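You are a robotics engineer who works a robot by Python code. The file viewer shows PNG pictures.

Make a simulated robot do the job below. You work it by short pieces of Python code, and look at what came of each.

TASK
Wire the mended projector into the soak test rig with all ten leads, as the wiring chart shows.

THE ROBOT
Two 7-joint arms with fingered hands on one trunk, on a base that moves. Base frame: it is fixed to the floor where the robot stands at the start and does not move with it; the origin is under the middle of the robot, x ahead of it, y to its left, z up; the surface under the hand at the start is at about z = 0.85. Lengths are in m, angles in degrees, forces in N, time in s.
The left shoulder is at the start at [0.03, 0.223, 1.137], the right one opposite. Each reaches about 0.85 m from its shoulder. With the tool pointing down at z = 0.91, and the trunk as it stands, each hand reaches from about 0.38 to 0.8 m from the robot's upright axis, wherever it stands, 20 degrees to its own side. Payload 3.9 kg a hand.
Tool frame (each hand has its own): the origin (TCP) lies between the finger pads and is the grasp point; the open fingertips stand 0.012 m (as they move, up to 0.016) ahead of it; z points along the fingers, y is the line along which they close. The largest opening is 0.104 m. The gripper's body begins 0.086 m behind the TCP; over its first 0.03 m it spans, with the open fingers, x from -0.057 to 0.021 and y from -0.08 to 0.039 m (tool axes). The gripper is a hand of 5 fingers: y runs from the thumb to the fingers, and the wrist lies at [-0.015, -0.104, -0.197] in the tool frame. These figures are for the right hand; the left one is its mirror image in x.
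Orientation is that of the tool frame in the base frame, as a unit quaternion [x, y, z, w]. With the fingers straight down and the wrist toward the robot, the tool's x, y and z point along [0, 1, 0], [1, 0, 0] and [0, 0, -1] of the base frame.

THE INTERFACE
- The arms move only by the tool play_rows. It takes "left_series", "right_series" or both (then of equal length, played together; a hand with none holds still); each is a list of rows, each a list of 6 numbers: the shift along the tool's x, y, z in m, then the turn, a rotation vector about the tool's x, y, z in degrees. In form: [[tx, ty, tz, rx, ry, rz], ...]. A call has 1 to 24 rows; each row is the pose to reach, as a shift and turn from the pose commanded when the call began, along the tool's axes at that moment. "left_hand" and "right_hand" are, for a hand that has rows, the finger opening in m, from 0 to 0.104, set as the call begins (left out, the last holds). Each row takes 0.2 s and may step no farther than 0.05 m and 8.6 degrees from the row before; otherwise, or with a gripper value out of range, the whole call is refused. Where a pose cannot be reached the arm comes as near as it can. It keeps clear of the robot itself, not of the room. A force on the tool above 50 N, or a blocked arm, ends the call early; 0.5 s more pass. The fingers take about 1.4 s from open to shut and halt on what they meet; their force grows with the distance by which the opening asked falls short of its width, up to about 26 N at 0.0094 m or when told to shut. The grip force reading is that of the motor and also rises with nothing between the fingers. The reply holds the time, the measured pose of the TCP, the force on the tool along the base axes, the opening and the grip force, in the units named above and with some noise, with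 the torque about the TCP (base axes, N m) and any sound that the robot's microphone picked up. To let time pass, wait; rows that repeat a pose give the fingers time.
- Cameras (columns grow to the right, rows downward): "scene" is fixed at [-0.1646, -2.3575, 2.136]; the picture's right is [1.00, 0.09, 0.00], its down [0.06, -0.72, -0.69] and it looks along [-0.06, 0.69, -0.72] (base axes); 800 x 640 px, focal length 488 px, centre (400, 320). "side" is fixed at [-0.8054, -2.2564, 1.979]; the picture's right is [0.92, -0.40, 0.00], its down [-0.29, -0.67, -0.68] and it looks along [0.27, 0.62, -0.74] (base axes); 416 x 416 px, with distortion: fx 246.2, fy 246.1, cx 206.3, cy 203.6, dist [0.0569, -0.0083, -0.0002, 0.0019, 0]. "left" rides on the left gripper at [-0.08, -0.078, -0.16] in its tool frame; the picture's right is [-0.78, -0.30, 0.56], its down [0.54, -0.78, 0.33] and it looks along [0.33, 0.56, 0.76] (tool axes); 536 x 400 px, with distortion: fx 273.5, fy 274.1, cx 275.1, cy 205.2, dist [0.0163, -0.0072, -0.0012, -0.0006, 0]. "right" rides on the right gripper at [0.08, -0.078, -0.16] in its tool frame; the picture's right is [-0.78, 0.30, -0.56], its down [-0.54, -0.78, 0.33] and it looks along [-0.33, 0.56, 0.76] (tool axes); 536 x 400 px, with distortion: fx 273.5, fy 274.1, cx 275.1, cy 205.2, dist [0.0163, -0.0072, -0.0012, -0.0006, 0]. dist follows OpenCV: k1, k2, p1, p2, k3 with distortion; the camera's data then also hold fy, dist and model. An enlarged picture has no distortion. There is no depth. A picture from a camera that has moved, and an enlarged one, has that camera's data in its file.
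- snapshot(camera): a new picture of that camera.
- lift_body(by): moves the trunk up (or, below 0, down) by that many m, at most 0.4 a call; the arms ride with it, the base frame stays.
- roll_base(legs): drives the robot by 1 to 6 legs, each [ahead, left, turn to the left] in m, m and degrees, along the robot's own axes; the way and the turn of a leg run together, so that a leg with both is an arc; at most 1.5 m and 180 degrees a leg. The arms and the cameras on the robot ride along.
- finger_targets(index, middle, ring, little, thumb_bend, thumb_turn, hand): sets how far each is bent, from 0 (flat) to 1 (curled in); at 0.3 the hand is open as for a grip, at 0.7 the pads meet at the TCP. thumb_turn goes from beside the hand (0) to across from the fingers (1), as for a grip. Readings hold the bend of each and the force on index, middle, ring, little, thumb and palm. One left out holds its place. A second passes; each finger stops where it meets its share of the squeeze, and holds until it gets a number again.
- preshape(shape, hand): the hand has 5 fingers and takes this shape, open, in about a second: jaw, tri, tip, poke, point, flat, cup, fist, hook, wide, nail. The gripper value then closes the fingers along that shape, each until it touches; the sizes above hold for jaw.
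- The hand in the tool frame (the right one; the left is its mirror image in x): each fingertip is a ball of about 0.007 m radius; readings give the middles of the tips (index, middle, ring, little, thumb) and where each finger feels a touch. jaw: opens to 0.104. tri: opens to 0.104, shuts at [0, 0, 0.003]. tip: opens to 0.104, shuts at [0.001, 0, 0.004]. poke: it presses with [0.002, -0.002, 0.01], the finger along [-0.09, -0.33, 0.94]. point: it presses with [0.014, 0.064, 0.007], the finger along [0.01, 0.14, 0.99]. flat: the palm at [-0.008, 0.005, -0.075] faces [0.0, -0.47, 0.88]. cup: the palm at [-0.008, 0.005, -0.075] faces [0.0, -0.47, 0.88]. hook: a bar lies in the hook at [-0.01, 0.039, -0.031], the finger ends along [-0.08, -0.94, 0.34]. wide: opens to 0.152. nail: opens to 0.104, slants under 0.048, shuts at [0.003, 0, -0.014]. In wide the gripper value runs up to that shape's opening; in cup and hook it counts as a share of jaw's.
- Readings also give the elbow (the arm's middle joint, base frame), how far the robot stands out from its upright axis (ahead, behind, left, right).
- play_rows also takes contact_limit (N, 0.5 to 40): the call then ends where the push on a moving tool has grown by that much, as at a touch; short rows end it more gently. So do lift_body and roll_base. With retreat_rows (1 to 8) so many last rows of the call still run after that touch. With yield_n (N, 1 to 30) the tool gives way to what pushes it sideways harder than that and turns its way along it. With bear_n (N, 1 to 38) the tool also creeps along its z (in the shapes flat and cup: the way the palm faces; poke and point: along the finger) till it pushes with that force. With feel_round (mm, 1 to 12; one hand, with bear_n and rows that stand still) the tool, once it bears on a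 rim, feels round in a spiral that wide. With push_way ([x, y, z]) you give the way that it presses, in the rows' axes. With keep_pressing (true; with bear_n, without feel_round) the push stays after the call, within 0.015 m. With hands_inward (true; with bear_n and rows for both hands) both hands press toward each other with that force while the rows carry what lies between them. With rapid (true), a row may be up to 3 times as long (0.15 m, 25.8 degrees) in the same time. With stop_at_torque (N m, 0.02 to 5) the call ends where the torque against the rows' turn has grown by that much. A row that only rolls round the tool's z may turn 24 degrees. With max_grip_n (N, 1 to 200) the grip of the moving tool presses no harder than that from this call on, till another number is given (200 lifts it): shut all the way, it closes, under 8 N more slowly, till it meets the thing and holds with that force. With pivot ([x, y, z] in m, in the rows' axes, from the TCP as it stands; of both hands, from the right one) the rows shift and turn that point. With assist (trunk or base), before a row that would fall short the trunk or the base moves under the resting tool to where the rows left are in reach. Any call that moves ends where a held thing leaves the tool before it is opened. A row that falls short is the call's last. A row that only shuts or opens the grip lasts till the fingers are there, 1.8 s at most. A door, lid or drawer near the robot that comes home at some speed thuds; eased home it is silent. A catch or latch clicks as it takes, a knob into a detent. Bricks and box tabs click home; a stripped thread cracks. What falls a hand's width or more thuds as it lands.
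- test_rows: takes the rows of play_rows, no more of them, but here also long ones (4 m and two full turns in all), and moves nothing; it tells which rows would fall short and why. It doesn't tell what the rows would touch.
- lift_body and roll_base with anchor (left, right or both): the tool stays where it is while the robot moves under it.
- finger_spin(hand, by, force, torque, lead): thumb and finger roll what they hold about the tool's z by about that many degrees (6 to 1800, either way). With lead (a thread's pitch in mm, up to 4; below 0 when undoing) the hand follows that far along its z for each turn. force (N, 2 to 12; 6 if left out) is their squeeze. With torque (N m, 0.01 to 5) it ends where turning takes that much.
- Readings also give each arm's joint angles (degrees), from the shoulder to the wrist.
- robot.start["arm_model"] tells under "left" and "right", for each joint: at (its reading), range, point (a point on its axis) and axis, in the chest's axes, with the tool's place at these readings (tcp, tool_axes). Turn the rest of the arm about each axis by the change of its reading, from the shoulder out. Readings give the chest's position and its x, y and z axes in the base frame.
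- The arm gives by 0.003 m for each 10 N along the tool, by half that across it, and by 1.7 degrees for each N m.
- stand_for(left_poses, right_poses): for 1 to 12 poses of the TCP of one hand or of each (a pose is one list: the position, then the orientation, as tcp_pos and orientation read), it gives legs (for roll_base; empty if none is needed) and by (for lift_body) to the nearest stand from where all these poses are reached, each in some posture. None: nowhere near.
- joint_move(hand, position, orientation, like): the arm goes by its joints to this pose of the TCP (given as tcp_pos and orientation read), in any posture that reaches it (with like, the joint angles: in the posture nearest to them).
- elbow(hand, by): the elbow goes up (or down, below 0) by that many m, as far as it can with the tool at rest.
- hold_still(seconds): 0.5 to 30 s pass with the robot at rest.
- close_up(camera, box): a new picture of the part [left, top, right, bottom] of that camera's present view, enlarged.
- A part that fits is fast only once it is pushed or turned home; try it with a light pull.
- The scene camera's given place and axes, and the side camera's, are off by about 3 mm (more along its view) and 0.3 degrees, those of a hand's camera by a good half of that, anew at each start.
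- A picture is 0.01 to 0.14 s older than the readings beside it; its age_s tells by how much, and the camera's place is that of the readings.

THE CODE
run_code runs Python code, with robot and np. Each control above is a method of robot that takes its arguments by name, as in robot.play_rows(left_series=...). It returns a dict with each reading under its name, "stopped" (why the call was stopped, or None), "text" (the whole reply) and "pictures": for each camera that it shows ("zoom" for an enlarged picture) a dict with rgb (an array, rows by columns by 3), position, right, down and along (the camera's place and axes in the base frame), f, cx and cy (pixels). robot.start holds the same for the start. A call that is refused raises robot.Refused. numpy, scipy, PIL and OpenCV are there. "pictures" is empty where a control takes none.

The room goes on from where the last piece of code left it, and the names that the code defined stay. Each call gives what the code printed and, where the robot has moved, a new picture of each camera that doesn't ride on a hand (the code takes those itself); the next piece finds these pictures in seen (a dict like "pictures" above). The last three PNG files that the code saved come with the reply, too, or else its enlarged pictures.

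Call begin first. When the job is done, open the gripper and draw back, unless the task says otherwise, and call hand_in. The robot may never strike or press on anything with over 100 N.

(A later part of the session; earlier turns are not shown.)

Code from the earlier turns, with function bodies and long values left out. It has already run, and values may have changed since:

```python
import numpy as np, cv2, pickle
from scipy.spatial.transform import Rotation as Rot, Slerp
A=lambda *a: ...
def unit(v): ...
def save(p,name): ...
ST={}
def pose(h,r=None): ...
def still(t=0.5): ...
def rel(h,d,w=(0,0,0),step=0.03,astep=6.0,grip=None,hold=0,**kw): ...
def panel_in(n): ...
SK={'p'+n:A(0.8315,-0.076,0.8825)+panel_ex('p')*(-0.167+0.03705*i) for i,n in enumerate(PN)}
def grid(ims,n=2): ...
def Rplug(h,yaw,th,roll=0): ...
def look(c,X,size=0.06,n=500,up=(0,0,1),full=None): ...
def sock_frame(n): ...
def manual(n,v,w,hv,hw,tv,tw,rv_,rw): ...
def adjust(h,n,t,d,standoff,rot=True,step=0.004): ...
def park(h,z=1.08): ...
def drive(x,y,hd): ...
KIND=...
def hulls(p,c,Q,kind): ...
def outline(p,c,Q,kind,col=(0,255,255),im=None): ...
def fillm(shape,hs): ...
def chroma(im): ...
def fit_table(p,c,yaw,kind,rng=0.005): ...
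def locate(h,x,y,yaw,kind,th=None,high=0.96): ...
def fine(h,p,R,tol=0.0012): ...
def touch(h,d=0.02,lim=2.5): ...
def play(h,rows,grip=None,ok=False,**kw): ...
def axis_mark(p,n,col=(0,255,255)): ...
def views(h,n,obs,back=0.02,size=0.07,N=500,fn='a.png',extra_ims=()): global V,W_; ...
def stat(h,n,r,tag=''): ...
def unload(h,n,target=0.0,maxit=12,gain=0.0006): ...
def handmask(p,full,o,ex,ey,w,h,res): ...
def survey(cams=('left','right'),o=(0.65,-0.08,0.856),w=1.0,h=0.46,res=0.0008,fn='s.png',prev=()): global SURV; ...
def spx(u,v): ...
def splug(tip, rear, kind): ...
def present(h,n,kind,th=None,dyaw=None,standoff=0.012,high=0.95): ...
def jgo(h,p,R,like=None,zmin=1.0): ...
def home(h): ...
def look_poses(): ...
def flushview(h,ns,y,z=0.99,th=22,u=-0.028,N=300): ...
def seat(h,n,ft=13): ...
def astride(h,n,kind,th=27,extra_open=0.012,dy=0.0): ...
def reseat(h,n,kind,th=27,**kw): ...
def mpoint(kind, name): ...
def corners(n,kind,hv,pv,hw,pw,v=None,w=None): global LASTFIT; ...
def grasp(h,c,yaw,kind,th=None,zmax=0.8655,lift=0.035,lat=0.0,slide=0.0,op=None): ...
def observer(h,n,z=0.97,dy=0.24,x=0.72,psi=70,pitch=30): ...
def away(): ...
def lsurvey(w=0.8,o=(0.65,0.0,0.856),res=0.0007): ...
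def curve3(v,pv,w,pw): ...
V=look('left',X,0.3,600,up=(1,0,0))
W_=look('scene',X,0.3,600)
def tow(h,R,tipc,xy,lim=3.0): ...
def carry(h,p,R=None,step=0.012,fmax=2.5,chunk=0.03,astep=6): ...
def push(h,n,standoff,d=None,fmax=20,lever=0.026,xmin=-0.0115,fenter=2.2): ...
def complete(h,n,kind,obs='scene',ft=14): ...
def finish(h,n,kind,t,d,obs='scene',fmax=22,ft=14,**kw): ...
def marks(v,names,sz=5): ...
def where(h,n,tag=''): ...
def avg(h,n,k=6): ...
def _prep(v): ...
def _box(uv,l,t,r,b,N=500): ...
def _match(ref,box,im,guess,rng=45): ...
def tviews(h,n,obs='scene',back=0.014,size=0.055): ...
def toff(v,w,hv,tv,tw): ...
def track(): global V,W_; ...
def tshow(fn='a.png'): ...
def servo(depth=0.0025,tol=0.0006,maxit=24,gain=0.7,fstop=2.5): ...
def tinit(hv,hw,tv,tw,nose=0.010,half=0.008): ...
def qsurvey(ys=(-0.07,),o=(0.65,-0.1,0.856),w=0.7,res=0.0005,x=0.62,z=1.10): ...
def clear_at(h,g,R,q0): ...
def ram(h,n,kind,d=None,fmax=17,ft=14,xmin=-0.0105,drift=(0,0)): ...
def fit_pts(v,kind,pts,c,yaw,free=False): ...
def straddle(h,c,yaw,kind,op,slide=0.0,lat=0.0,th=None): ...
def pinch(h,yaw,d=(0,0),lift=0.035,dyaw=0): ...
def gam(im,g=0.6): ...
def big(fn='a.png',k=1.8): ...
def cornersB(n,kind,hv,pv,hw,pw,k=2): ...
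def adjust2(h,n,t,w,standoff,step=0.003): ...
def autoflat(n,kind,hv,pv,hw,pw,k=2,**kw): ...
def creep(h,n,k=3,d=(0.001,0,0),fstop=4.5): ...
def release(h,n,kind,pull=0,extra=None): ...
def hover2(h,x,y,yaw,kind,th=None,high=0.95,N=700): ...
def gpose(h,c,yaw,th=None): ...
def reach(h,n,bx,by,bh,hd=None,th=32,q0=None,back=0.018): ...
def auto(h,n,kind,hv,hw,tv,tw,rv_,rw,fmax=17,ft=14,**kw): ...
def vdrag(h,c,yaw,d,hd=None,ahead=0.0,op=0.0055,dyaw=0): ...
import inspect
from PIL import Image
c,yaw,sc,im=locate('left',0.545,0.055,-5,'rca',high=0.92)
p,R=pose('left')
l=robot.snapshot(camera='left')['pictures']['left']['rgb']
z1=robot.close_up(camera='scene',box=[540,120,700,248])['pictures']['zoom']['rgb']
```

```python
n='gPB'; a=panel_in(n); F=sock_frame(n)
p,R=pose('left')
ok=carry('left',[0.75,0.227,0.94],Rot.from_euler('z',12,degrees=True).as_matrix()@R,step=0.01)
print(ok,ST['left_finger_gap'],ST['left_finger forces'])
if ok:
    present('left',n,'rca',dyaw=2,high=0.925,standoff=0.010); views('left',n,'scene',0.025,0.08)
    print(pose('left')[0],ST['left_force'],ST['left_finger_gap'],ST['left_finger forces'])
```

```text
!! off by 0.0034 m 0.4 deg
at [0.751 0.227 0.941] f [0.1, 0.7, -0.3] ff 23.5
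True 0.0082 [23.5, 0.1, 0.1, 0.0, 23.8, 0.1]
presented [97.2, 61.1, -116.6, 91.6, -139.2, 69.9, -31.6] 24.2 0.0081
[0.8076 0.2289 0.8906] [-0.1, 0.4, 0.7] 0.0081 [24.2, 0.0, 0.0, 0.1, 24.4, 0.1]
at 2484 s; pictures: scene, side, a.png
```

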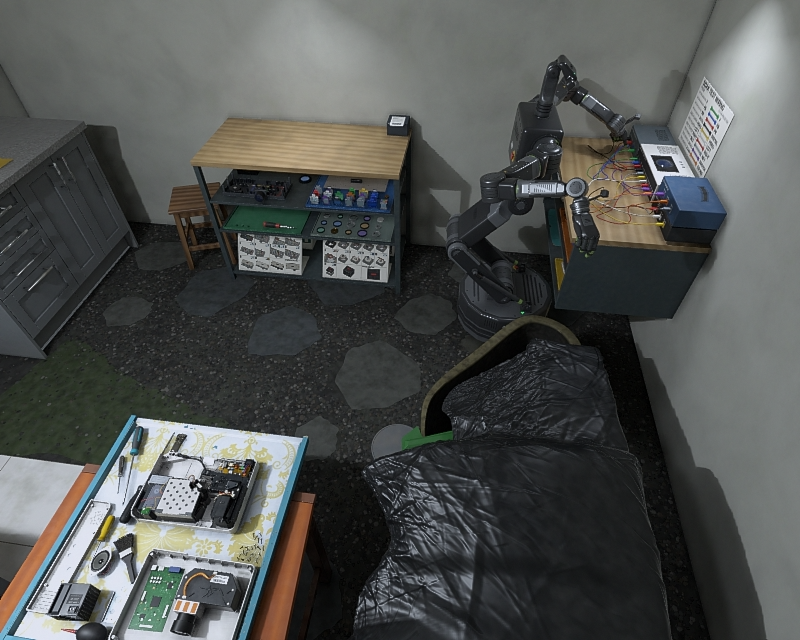

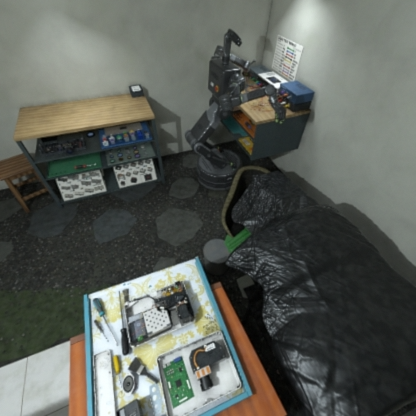

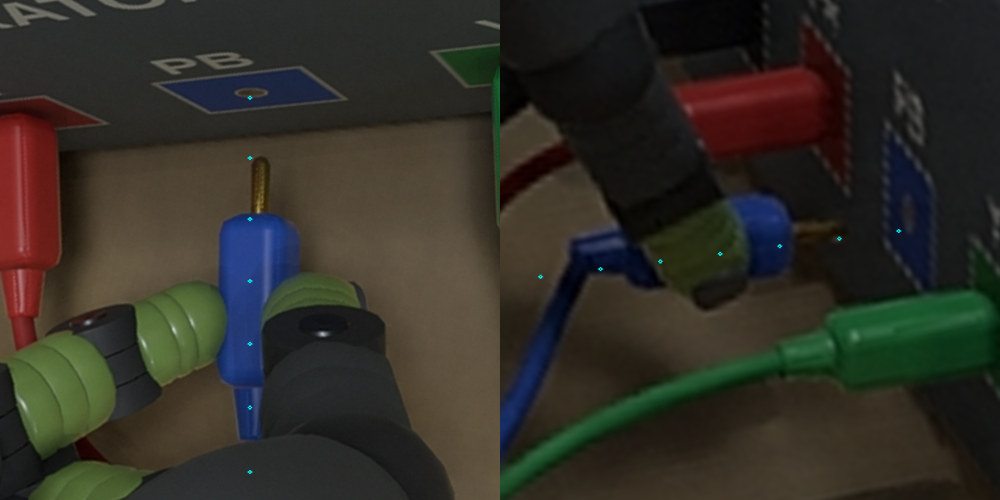

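```python
t,d=manual(n,V,W_,(251,92),(409,211),(261,157),(343,229),(250,438),(75,255))
adjust('left',n,t,unit(a+(d-a)*0.5),0.005); tviews('left',n)
print(pose('left')[0],ST['left_force'],ST['left_finger_gap'],ST['left_finger forces'])
```

```text
tip offset mm [-11.06  -1.19  -1.13] err [0.4, 0.4] yaw -2.1 pitch up -0.9
[0.8152 0.2293 0.8915] [0.4, 0.8, 0.3] 0.0082 [24.1, 0.0, 0.0, 0.1, 24.4, 0.1]
at 2485 s; pictures: scene, side, a.png
```

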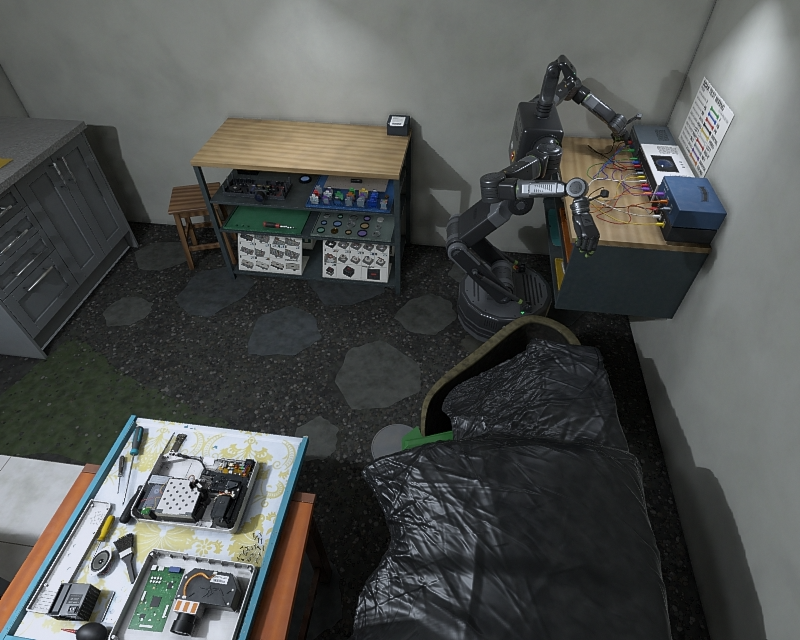

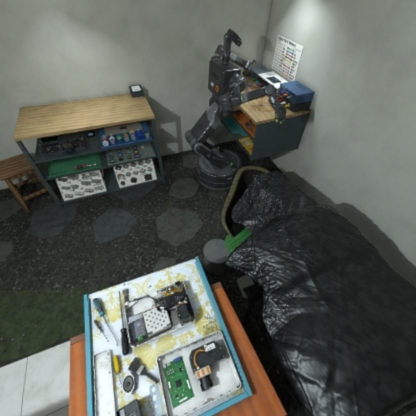

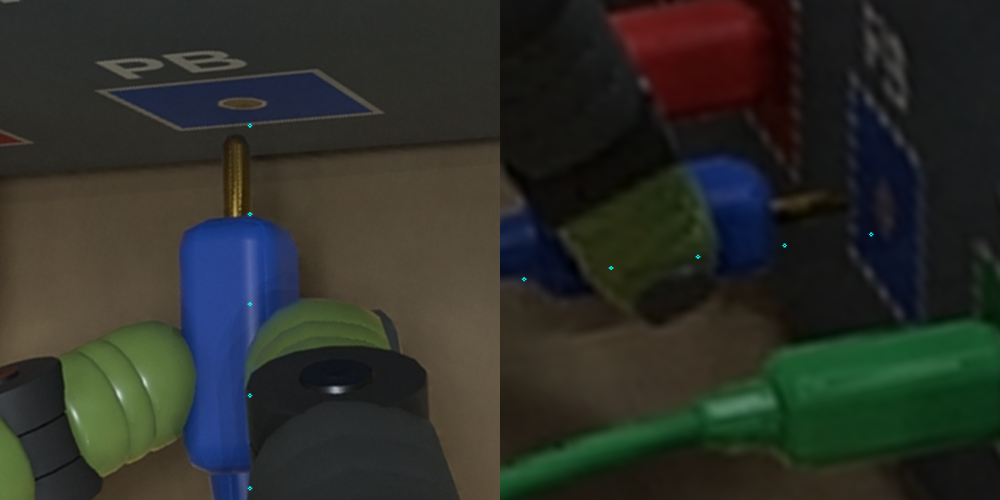

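```python
res=auto('left',n,'rca',(242,103),(386,207),(235,137),(349,200),(234,490),(10,243),fmax=16,ft=13)
print(res,pose('left')[0],ST['left_force'],ST['left_finger_gap'],ST['left_finger forces'])
```

```text
tip offset mm [-4.14  0.3   1.28] err [0.05, 0.05] yaw -0.1 pitch up -0.1
  mv [ 1.2 -0.2 -0.9] off [-3.4   0.85  0.14] F [ 0.1  0.  -0.4] (0.98, 0.98, 0.91) 0.08
  mv [ 0.8 -0.6 -0.1] off [-2.08 -0.04 -0.33] F [-0.  -0.2 -0.1] (0.95, 0.92, 0.83) 0.16
  mv [1.2 0.  0.2] off [-1.07 -0.18 -0.19] F [ 0.1 -0.6 -0.1] (0.91, 0.92, 0.79) 0.11
  mv [1.2 0.1 0.1] off [ 0.19 -0.09  0.42] F [-0.2  0.  -0.5] (0.81, 0.92, 0.8) 0.09
  mv [ 1.2  0.  -0.2] off [0.89 0.02 0.29] F [-0.9 -0.  -0.2] (0.77, 0.91, 0.77) 0.1
  mv [1. 0. 0.] off [1.85 0.02 0.09] F [-2.  -0.4  0.2] (0.72, 0.91, 0.8) 0.04
  mv [1. 0. 0.] off [2.24 0.2  0.13] F [-2.8 -0.1  0. ] (0.66, 0.91, 0.82) 0.17
force
None [0.822  0.2286 0.8916] [-3.3, 0.7, 0.3] 0.0081 [24.5, 0.0, 0.0, 0.1, 24.1, 0.0]
at 2493 s; pictures: scene, side, a.png
```

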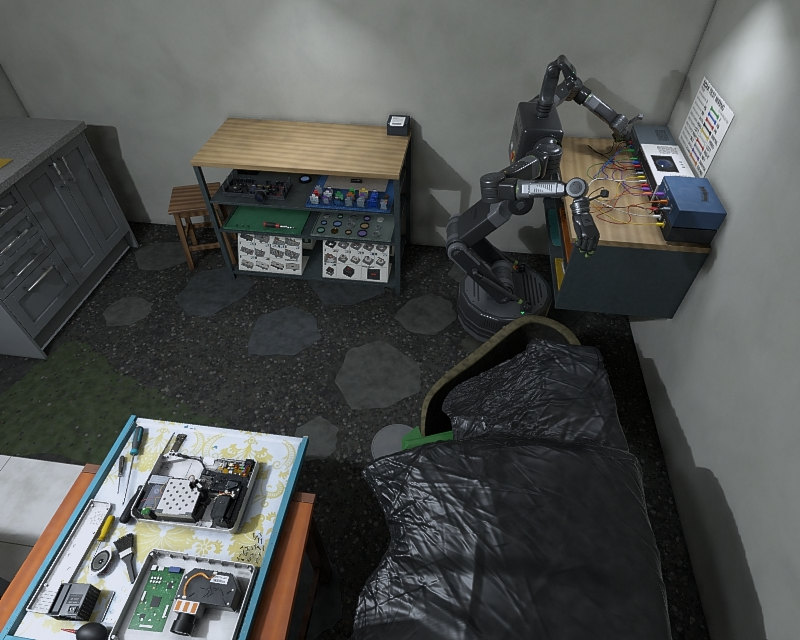

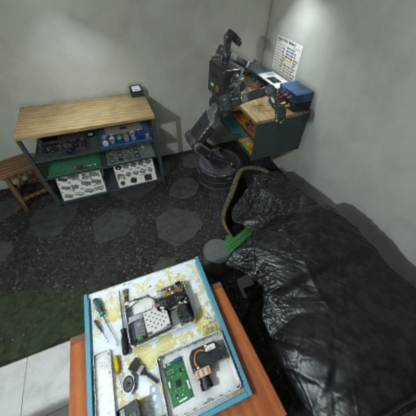

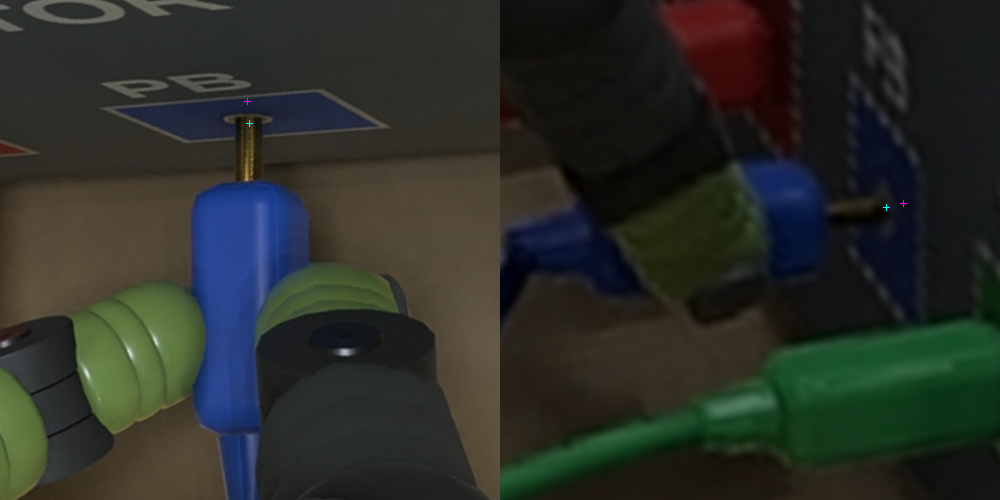

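```python
res=ram('left',n,'rca',None,fmax=16,ft=13,drift=(-0.1,0))
print(res,pose('left')[0],ST['left_force'],ST['left_finger_gap'],ST['left_finger forces'])
```

```text
start [-24.9   0.1   7.7] F [-2.2  0.5  0.2] grip 24.6 0.0081
   push [-24.   -0.8   6.5] F [-5.6  0.9  0.6] grip 25.1 0.0081
   push [-21.5   0.9   7.1] F [-8.2  0.3  1.3] grip 24.8 0.0081
   push [-22.    0.1   6.6] F [-10.4   0.4   2.3] grip 25.3 0.0081
  >> heard: snap
   push [-19.   -0.2   6.3] F [-7.9  0.6  1.4] grip 25.1 0.0081
snap True
   seated [-16.5   0.7   8.2] F [-15.3  -0.1   1.1] grip 25.2 0.0081
   at -2.0 N: [-18.1   0.4   5.9] [-2.1  1.6 -0.4]
   open [0.09, 0.14, 0.22] [0.0, 0.0, 0.1, 0.1, 0.0, 0.0]
True [0.8041 0.2281 0.9475] [0.2, 0.2, 0.9] 0.0235 [0.0, 0.0, 0.0, 0.0, 0.0, 0.0]
at 2509 s; pictures: scene, side, a.png
```

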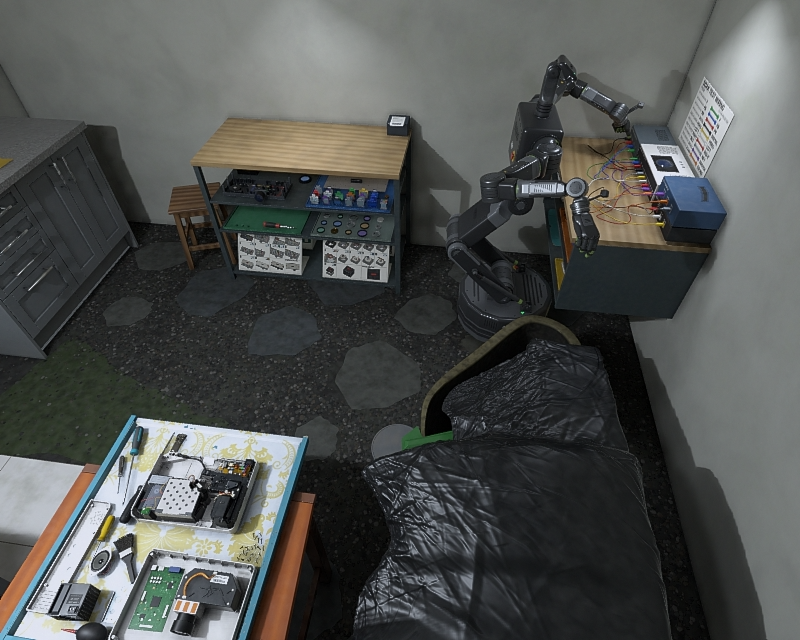

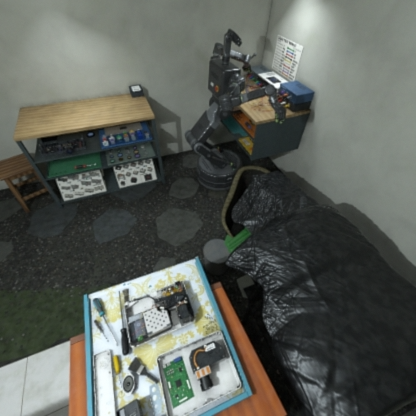

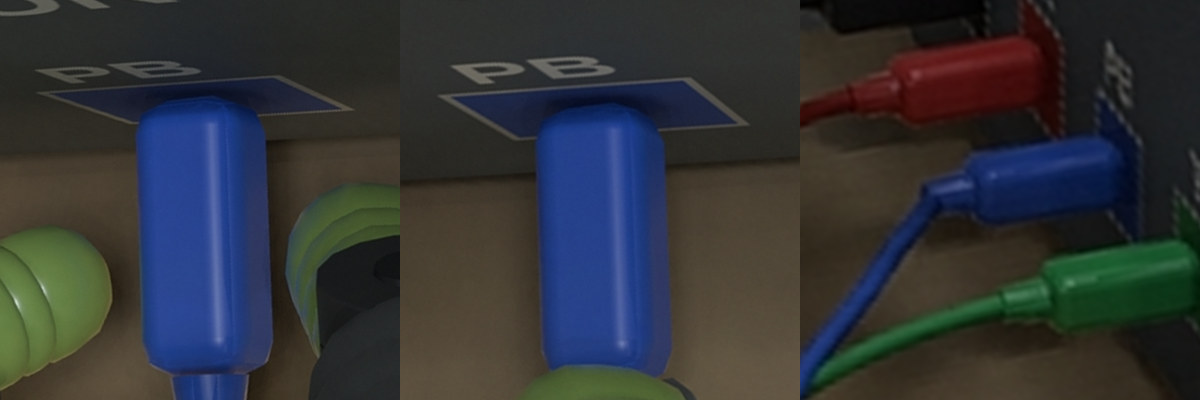

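```python
print({k:np.round(v,3).tolist() for k,v in SK.items()})
Rq=Rplug('left',0,27)
print(Rq@A(-0.08,-0.078,-0.16))
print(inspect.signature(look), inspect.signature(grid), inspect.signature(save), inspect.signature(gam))
x=look('left',SK['gPB']-panel_in('gPB')*0.01,0.045,360,up=A(1,0,0)); print(x.keys())
```

```text
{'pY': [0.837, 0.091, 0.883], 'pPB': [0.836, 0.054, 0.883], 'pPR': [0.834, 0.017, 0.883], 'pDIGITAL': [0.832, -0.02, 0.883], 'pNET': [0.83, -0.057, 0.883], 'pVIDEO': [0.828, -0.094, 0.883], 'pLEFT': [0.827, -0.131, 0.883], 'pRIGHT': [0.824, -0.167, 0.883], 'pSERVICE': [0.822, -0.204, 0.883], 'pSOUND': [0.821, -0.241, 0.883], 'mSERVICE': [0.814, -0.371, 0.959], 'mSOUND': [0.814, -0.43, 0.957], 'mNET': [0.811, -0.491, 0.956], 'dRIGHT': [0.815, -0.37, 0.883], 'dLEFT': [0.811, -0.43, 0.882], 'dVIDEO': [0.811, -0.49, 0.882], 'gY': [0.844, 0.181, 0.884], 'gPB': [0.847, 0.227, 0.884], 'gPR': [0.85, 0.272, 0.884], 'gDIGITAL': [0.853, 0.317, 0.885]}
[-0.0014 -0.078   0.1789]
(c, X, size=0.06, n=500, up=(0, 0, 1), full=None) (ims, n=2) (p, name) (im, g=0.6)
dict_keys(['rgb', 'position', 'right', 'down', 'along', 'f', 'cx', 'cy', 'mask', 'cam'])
at 2509 s; pictures: 4449_zoom.png
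```

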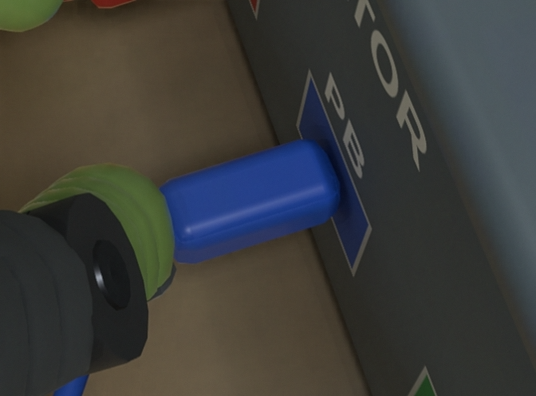

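```python
def chk(k,size=0.036,N=300):
    x=look('left',SK[k]-panel_in(k)*0.008,size,N,up=A(1,0,0))
    im=gam(x['rgb'],0.7).copy()
    import cv2
    cv2.putText(im,k,(5,20),cv2.FONT_HERSHEY_SIMPLEX,0.6,(255,255,0),2)
    return im
def over(k,dy=0.05,back=0.034,z=0.95,th=18):
    a=panel_in(k); hd=np.degrees(np.arctan2(a[1],a[0])); s=A(-a[1],a[0],0)
    p=SK[k]-a*back+s*dy; p[2]=z
    return carry('left',p,Rplug('left',hd,th),step=0.015,chunk=0.05)
CH={}
ok=over('gPR',dy=0.03,z=0.955)
for k in ['gDIGITAL','gPR','gPB']: CH[k]=chk(k)
ok=ok and over('gY',dy=0.05,z=0.955)
for k in ['gY']: CH[k]=chk(k)
ok=ok and over('pPB',dy=0.06,z=0.955)
for k in ['pY','pPB','pPR']: CH[k]=chk(k)
ok=ok and over('pNET',dy=0.06,z=0.955)
for k in ['pDIGITAL','pNET','pVIDEO']: CH[k]=chk(k)
ok=ok and over('pRIGHT',dy=0.05,z=0.955)
for k in ['pLEFT','pRIGHT','pSERVICE','pSOUND']: CH[k]=chk(k)
ks=list(CH)
save(grid([CH[k] for k in ks[:8]],4),'a.png'); save(grid([CH[k] for k in ks[8:]],3),'b.png')
```

```text
at [0.818 0.305 0.952] f [1.2, 0.0, 0.3] ff 0.0
at [0.813 0.234 0.954] f [-0.2, 0.4, 0.0] ff 0.0
at [0.805 0.116 0.955] f [-0.2, 0.8, -0.3] ff 0.1
at [0.8   0.006 0.955] f [0.4, -0.4, 0.4] ff 0.1
at [ 0.792 -0.115  0.956] f [0.3, 0.0, 1.0] ff 0.0
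at 2524 s; pictures: scene, side, a.png, b.png
```

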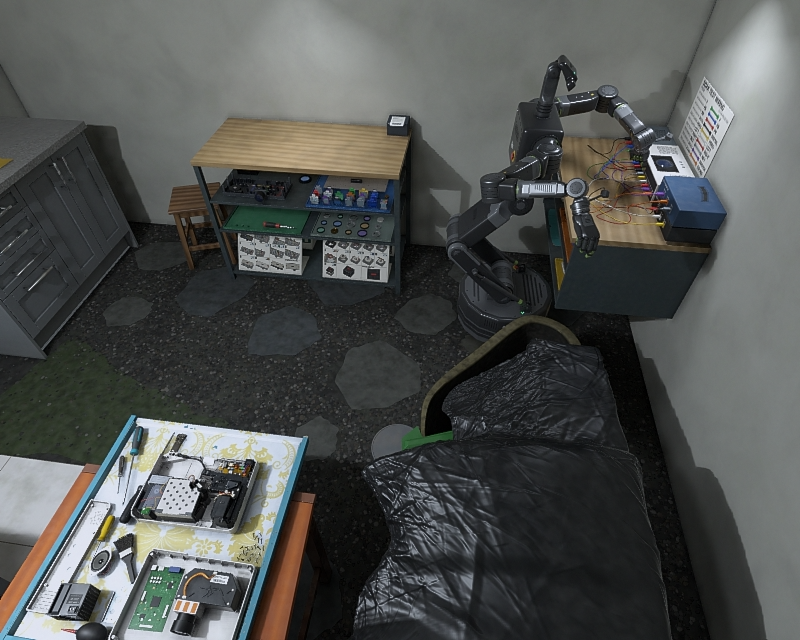

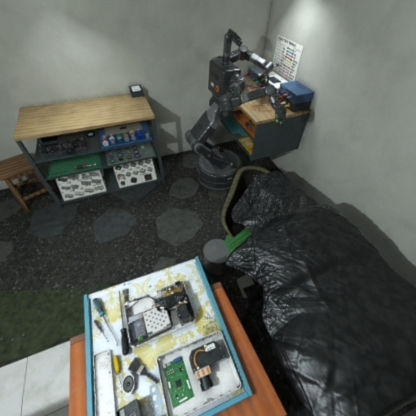

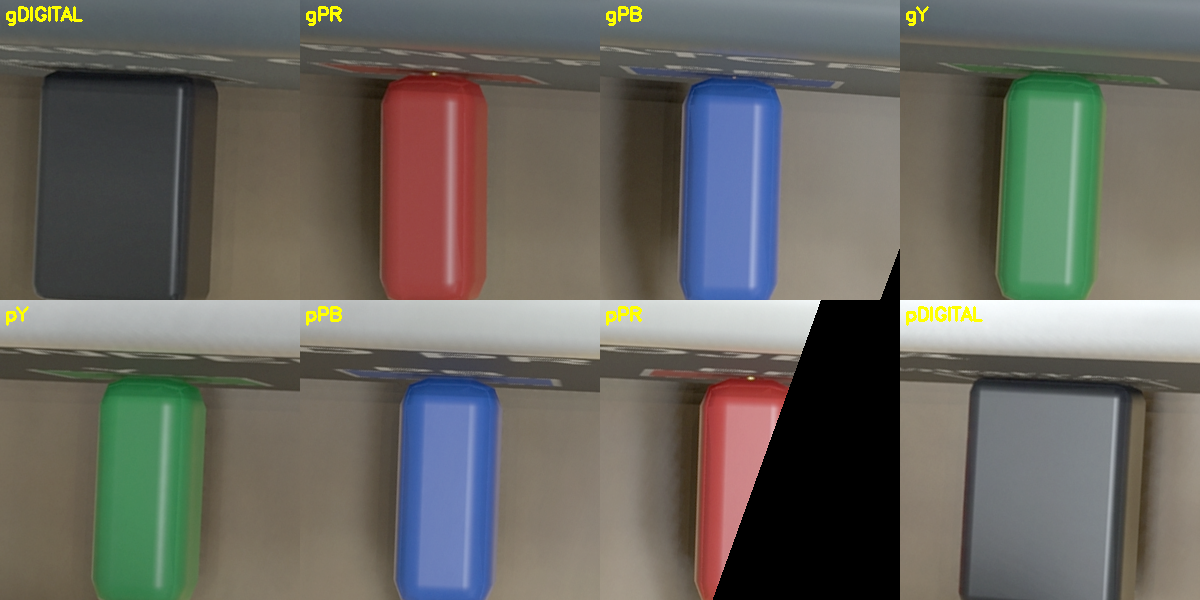

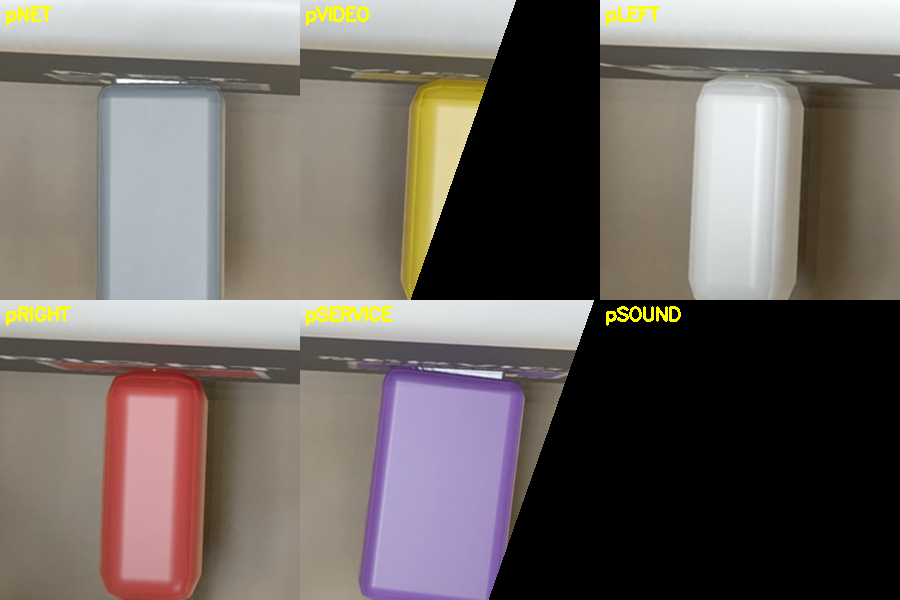

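```python
ims=[]
ok=over('pSOUND',dy=0.06,z=0.955)
for k in ['pSERVICE','pSOUND']: CH[k]=chk(k,0.03,400); ims.append(CH[k])
ok=ok and over('pVIDEO',dy=0.06,z=0.955)
for k in ['pNET','pVIDEO']: CH[k]=chk(k,0.03,400); ims.append(CH[k])
ok=ok and over('pPR',dy=0.06,z=0.955)
for k in ['pPB','pPR']: CH[k]=chk(k,0.03,400); ims.append(CH[k])
save(grid(ims,3),'a.png')
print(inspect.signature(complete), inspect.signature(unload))
import dis
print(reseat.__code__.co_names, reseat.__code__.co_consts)
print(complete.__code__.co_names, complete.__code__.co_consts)
```

```text
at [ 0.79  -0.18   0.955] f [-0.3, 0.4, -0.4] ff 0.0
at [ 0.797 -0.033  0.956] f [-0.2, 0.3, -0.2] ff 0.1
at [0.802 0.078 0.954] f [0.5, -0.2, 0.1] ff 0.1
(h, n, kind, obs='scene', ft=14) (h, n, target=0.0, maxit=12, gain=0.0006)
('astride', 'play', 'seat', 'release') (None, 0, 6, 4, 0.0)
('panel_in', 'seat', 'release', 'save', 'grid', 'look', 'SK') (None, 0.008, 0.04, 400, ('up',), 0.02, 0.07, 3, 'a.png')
at 2534 s; pictures: scene, side, a.png
```

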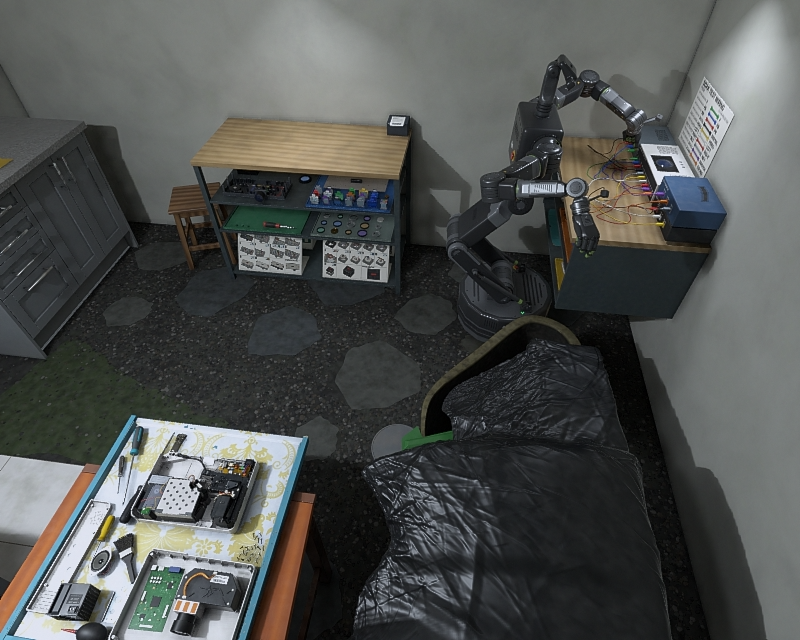

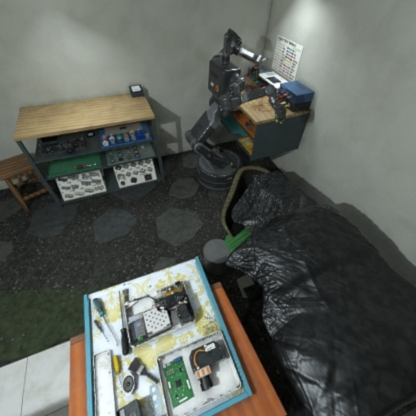

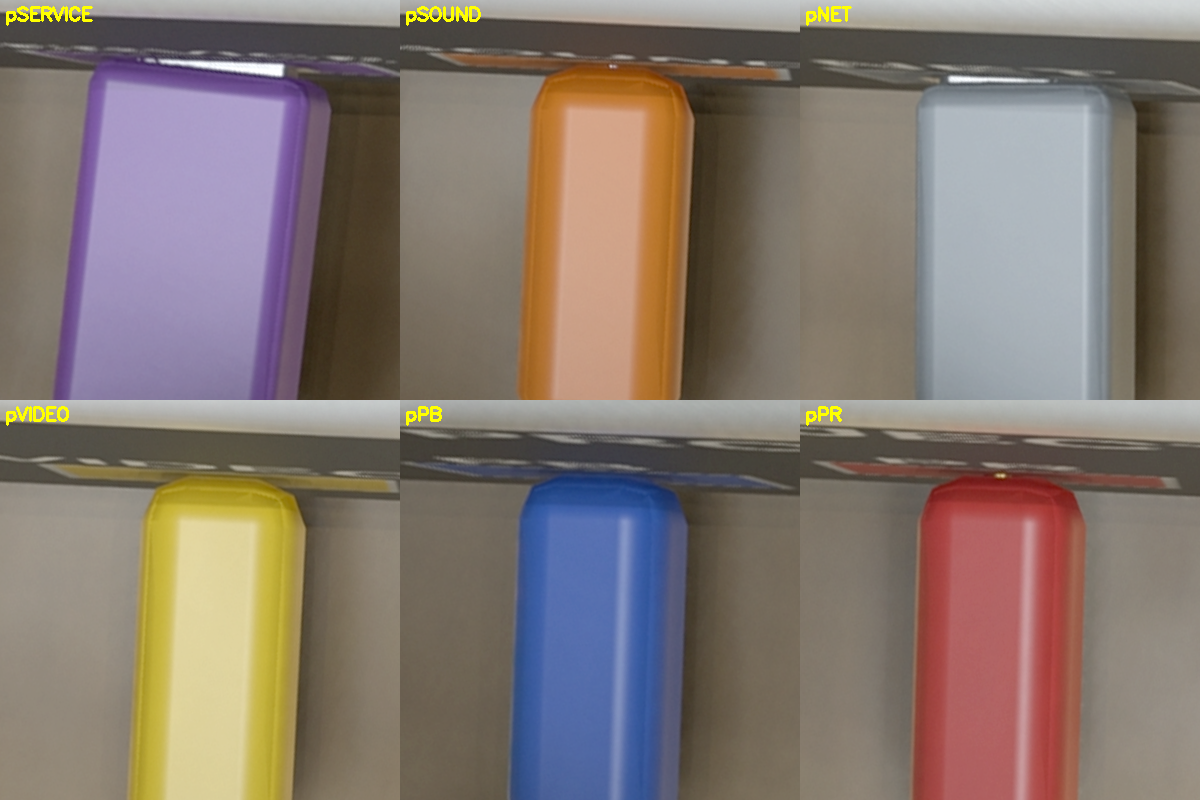

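```python
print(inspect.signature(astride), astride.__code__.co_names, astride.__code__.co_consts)
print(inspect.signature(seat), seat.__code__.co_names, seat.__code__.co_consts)
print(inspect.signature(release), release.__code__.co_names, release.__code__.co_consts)
print(KIND)
ok=over('pSERVICE',dy=0.0,z=0.955,th=27)
x=look('left',SK['pSERVICE']-panel_in('pSERVICE')*0.03,0.14,700,up=A(1,0,0)); save(gam(x['rgb'],0.8),'a.png')
```

```text
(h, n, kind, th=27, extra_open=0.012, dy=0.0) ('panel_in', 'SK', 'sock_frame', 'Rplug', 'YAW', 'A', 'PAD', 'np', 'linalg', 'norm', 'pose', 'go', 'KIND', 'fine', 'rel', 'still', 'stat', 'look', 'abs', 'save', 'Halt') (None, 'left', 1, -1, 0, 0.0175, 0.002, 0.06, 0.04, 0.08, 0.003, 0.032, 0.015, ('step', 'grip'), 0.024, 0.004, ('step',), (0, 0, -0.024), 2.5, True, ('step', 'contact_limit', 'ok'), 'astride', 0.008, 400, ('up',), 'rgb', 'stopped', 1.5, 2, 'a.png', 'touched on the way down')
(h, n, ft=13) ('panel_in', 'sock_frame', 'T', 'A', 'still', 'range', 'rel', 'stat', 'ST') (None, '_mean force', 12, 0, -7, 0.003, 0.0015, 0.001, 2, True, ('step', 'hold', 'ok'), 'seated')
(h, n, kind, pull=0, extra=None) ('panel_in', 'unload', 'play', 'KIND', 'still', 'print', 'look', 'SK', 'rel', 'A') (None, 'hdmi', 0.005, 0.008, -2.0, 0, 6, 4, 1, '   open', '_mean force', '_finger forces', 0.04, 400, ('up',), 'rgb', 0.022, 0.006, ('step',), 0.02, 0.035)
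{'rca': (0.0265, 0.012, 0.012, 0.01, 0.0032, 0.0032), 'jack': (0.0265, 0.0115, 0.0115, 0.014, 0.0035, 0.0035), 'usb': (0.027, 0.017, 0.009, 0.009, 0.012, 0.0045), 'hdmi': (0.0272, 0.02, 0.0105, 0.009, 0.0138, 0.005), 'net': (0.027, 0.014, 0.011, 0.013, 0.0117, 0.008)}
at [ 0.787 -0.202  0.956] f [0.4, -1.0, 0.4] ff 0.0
at 2542 s; pictures: scene, side, a.png
```

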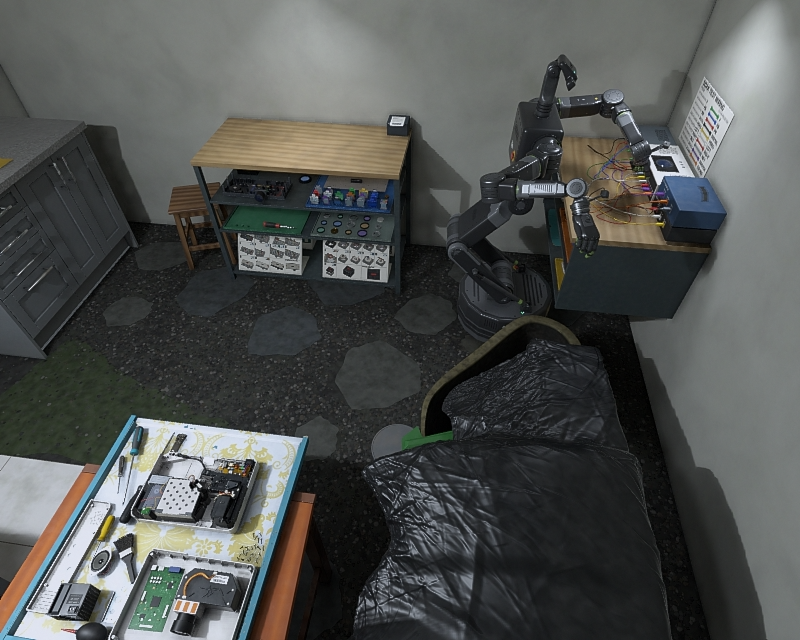

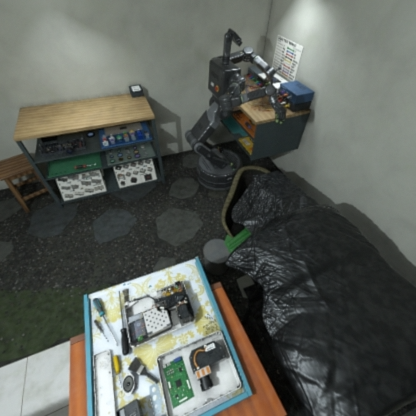

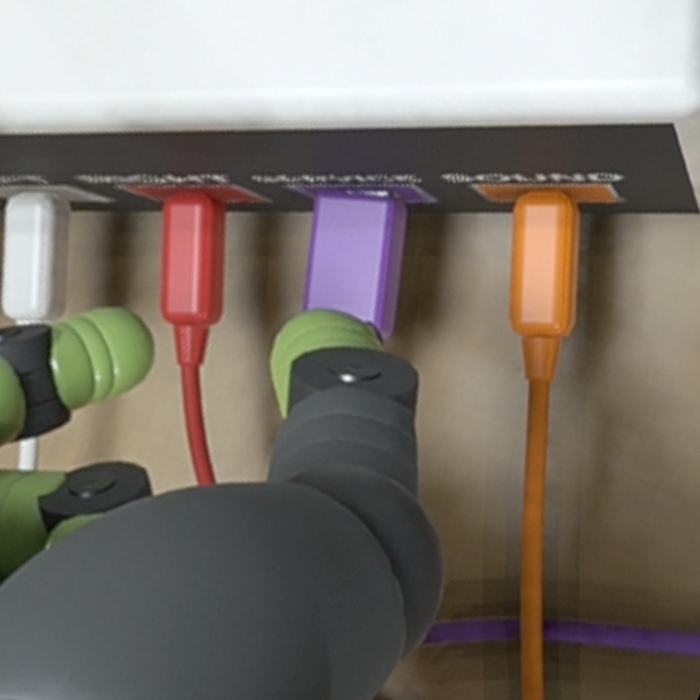

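```python
n='pSERVICE'
try:
    r=astride('left',n,'usb',27,extra_open=0.007,dy=0.0008)
except Exception as e:
    print('halt',e)
x=look('left',SK[n]-panel_in(n)*0.015,0.08,500,up=A(1,0,0)); y=look('scene',SK[n]-panel_in(n)*0.015,0.09,500)
save(grid([gam(x['rgb'],0.8),gam(y['rgb'],0.7)],2),'a.png')
print(pose('left')[0]-SK[n],ST['left_force'],ST['left_finger_gap'],ST['left_finger forces'])
```

```text
!! off by 0.0035 m 0.3 deg
   astride [-21.2   0.2   6.2] F [-0.4 -0.7  0.4] grip 0.8 0.0238
[-0.0212  0.0012  0.0062] [0.4, -0.8, 0.8] 0.0238 [0.8, 0.0, 0.0, 0.0, 0.0, 0.0]
at 2551 s; pictures: scene, side, a.png
```

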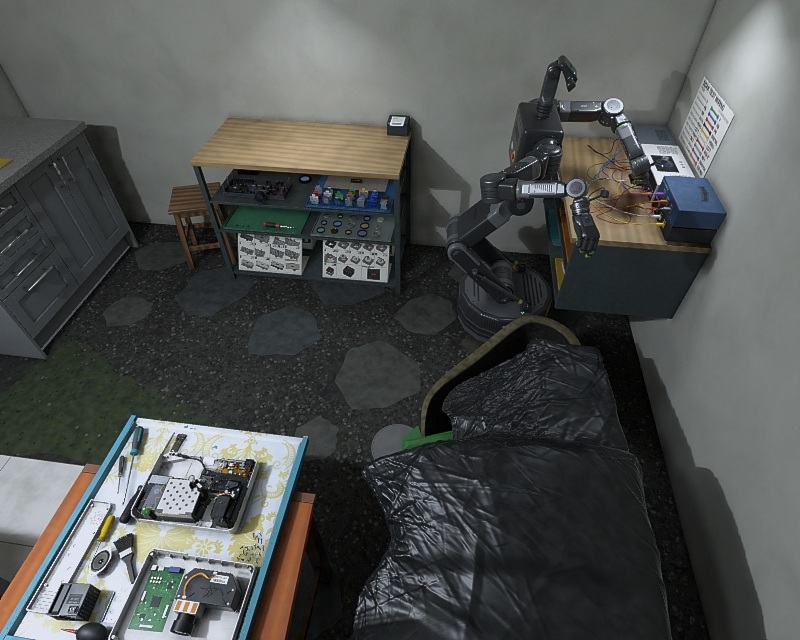

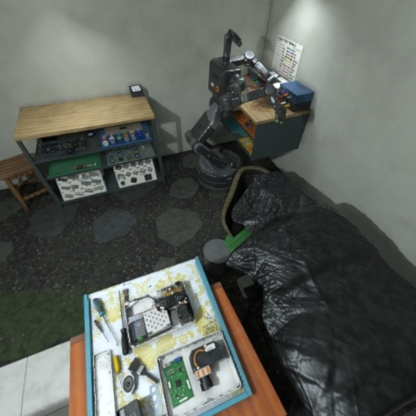

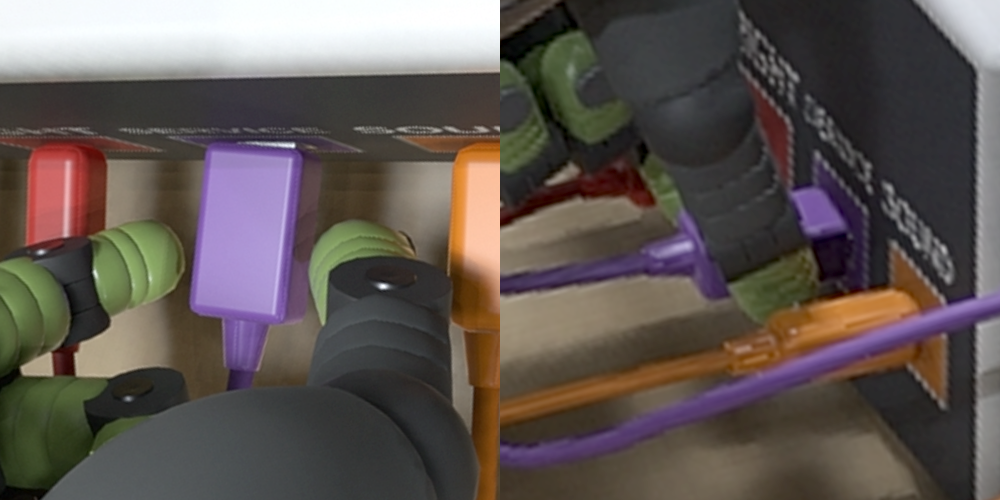

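```python
r=rel('left',[0,0,0],step=0.003,hold=5,grip=0.0,ok=True)
f=stat('left',n,still(),'pinched')
seat('left',n,14)
x=chk(n,0.03,400)
save(x,'a.png')
print(ST['left_finger_gap'],ST['left_finger forces'])
```

```text
pinched [-20.7   0.7   5.9] F [ 0.4  0.6 -0.2] grip 25.8 0.0083
   seated [-16.6   0.2   5.9] F [-14.5   0.4   0.6] grip 26.4 0.0082
0.0082 [26.4, 0.0, 0.0, 0.0, 27.6, 0.0]
at 2558 s; pictures: scene, side, a.png
```

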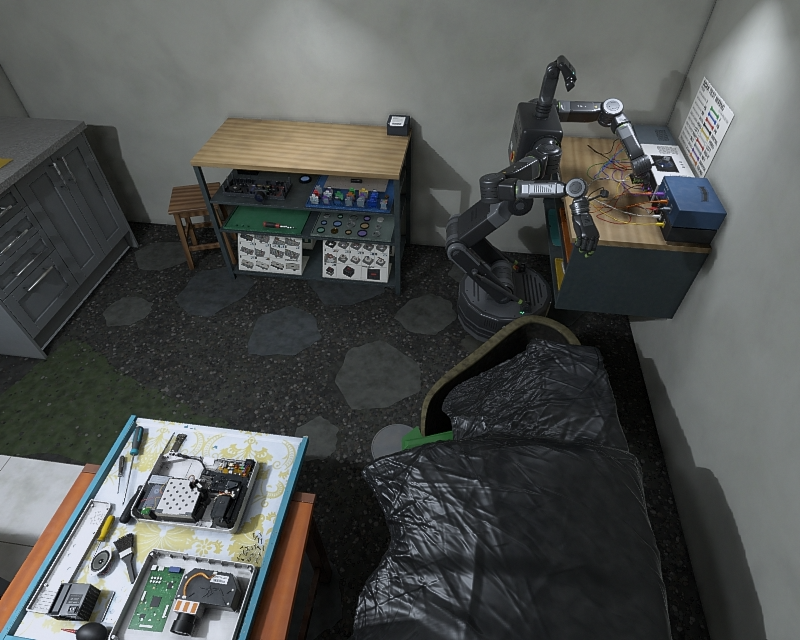

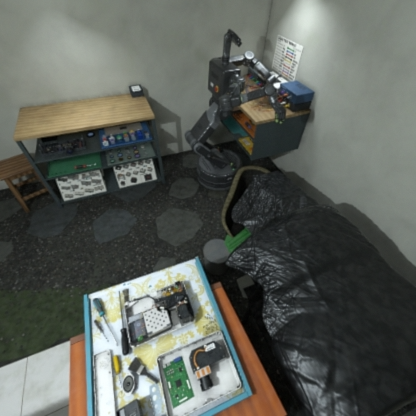

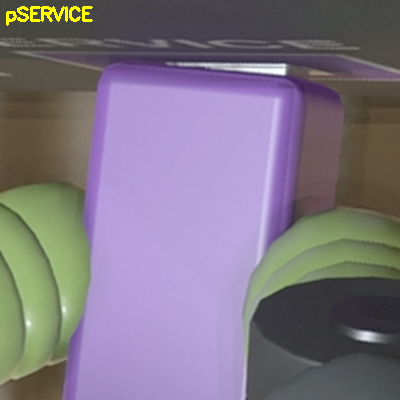

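```python
F=sock_frame(n); ims=[]
for i in range(2):
    r=rel('left',F@A(0,-0.0012,0),step=0.001,hold=3,ok=True); f=stat('left',n,r,'side')
    ims.append(chk(n,0.03,400))
    if abs(f[1])>4: break
save(grid(ims,2),'a.png')
```

```text
side [-16.3  -0.3   6.2] F [-15.9   1.1   0.2] grip 25.6 0.0075
   side [-16.4   0.2   7.3] F [-16.3   0.6   0.4] grip 25.1 0.0074
at 2561 s; pictures: scene, side, a.png
```

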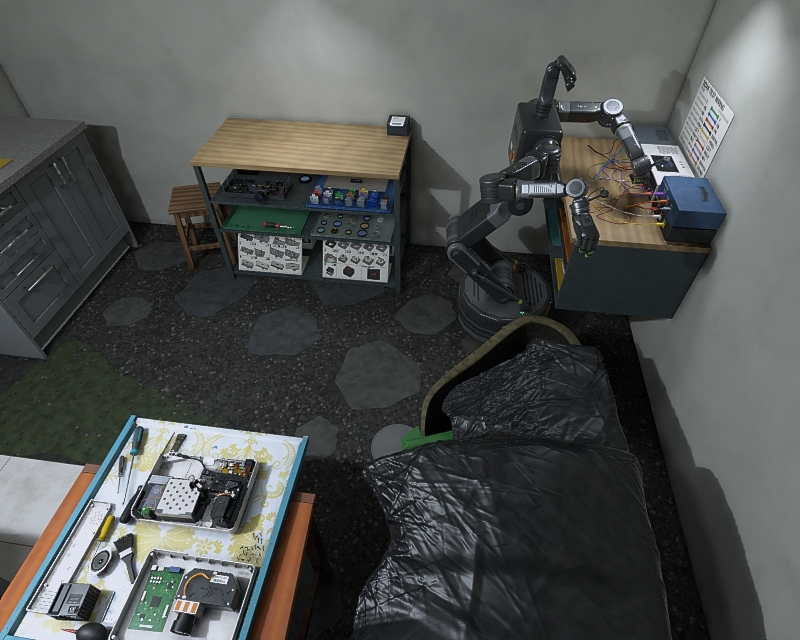

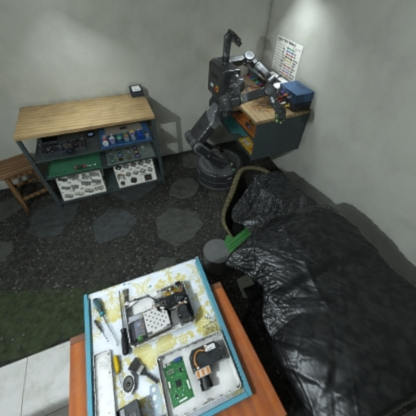

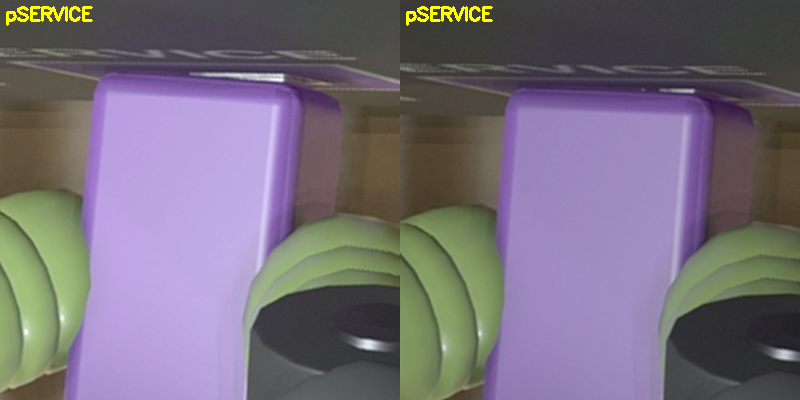

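```python
ims=[]
r=rel('left',F@A(0,-0.0007,0),step=0.001,hold=3,ok=True); f=stat('left',n,r,'side')
ims.append(chk(n,0.03,400))
release('left',n,'usb',extra=0.005)
print(pose('left')[0],ST['left_force'],ST['left_finger_gap'])
ok=over('pSERVICE',dy=0.05,z=0.955)
for k in ['pSERVICE','pRIGHT']: ims.append(chk(k,0.03,400))
save(grid(ims,3),'a.png')
```

```text
side [-15.8  -1.1   6.3] F [-16.7   1.1   0.3] grip 25.5 0.0075
   at -2.0 N: [-18.3  -1.4   6.4] [-2.5  0.3  0.4]
   open [0.07, -0.21, 0.02] [0.0, 0.1, 0.0, 0.0, 0.0, 0.0]
[ 0.7801 -0.2034  0.9458] [-0.2, 1.3, -0.5] 0.0235
at [ 0.792 -0.152  0.957] f [0.2, 0.4, 0.7] ff 0.0
at 2571 s; pictures: scene, side, a.png
```

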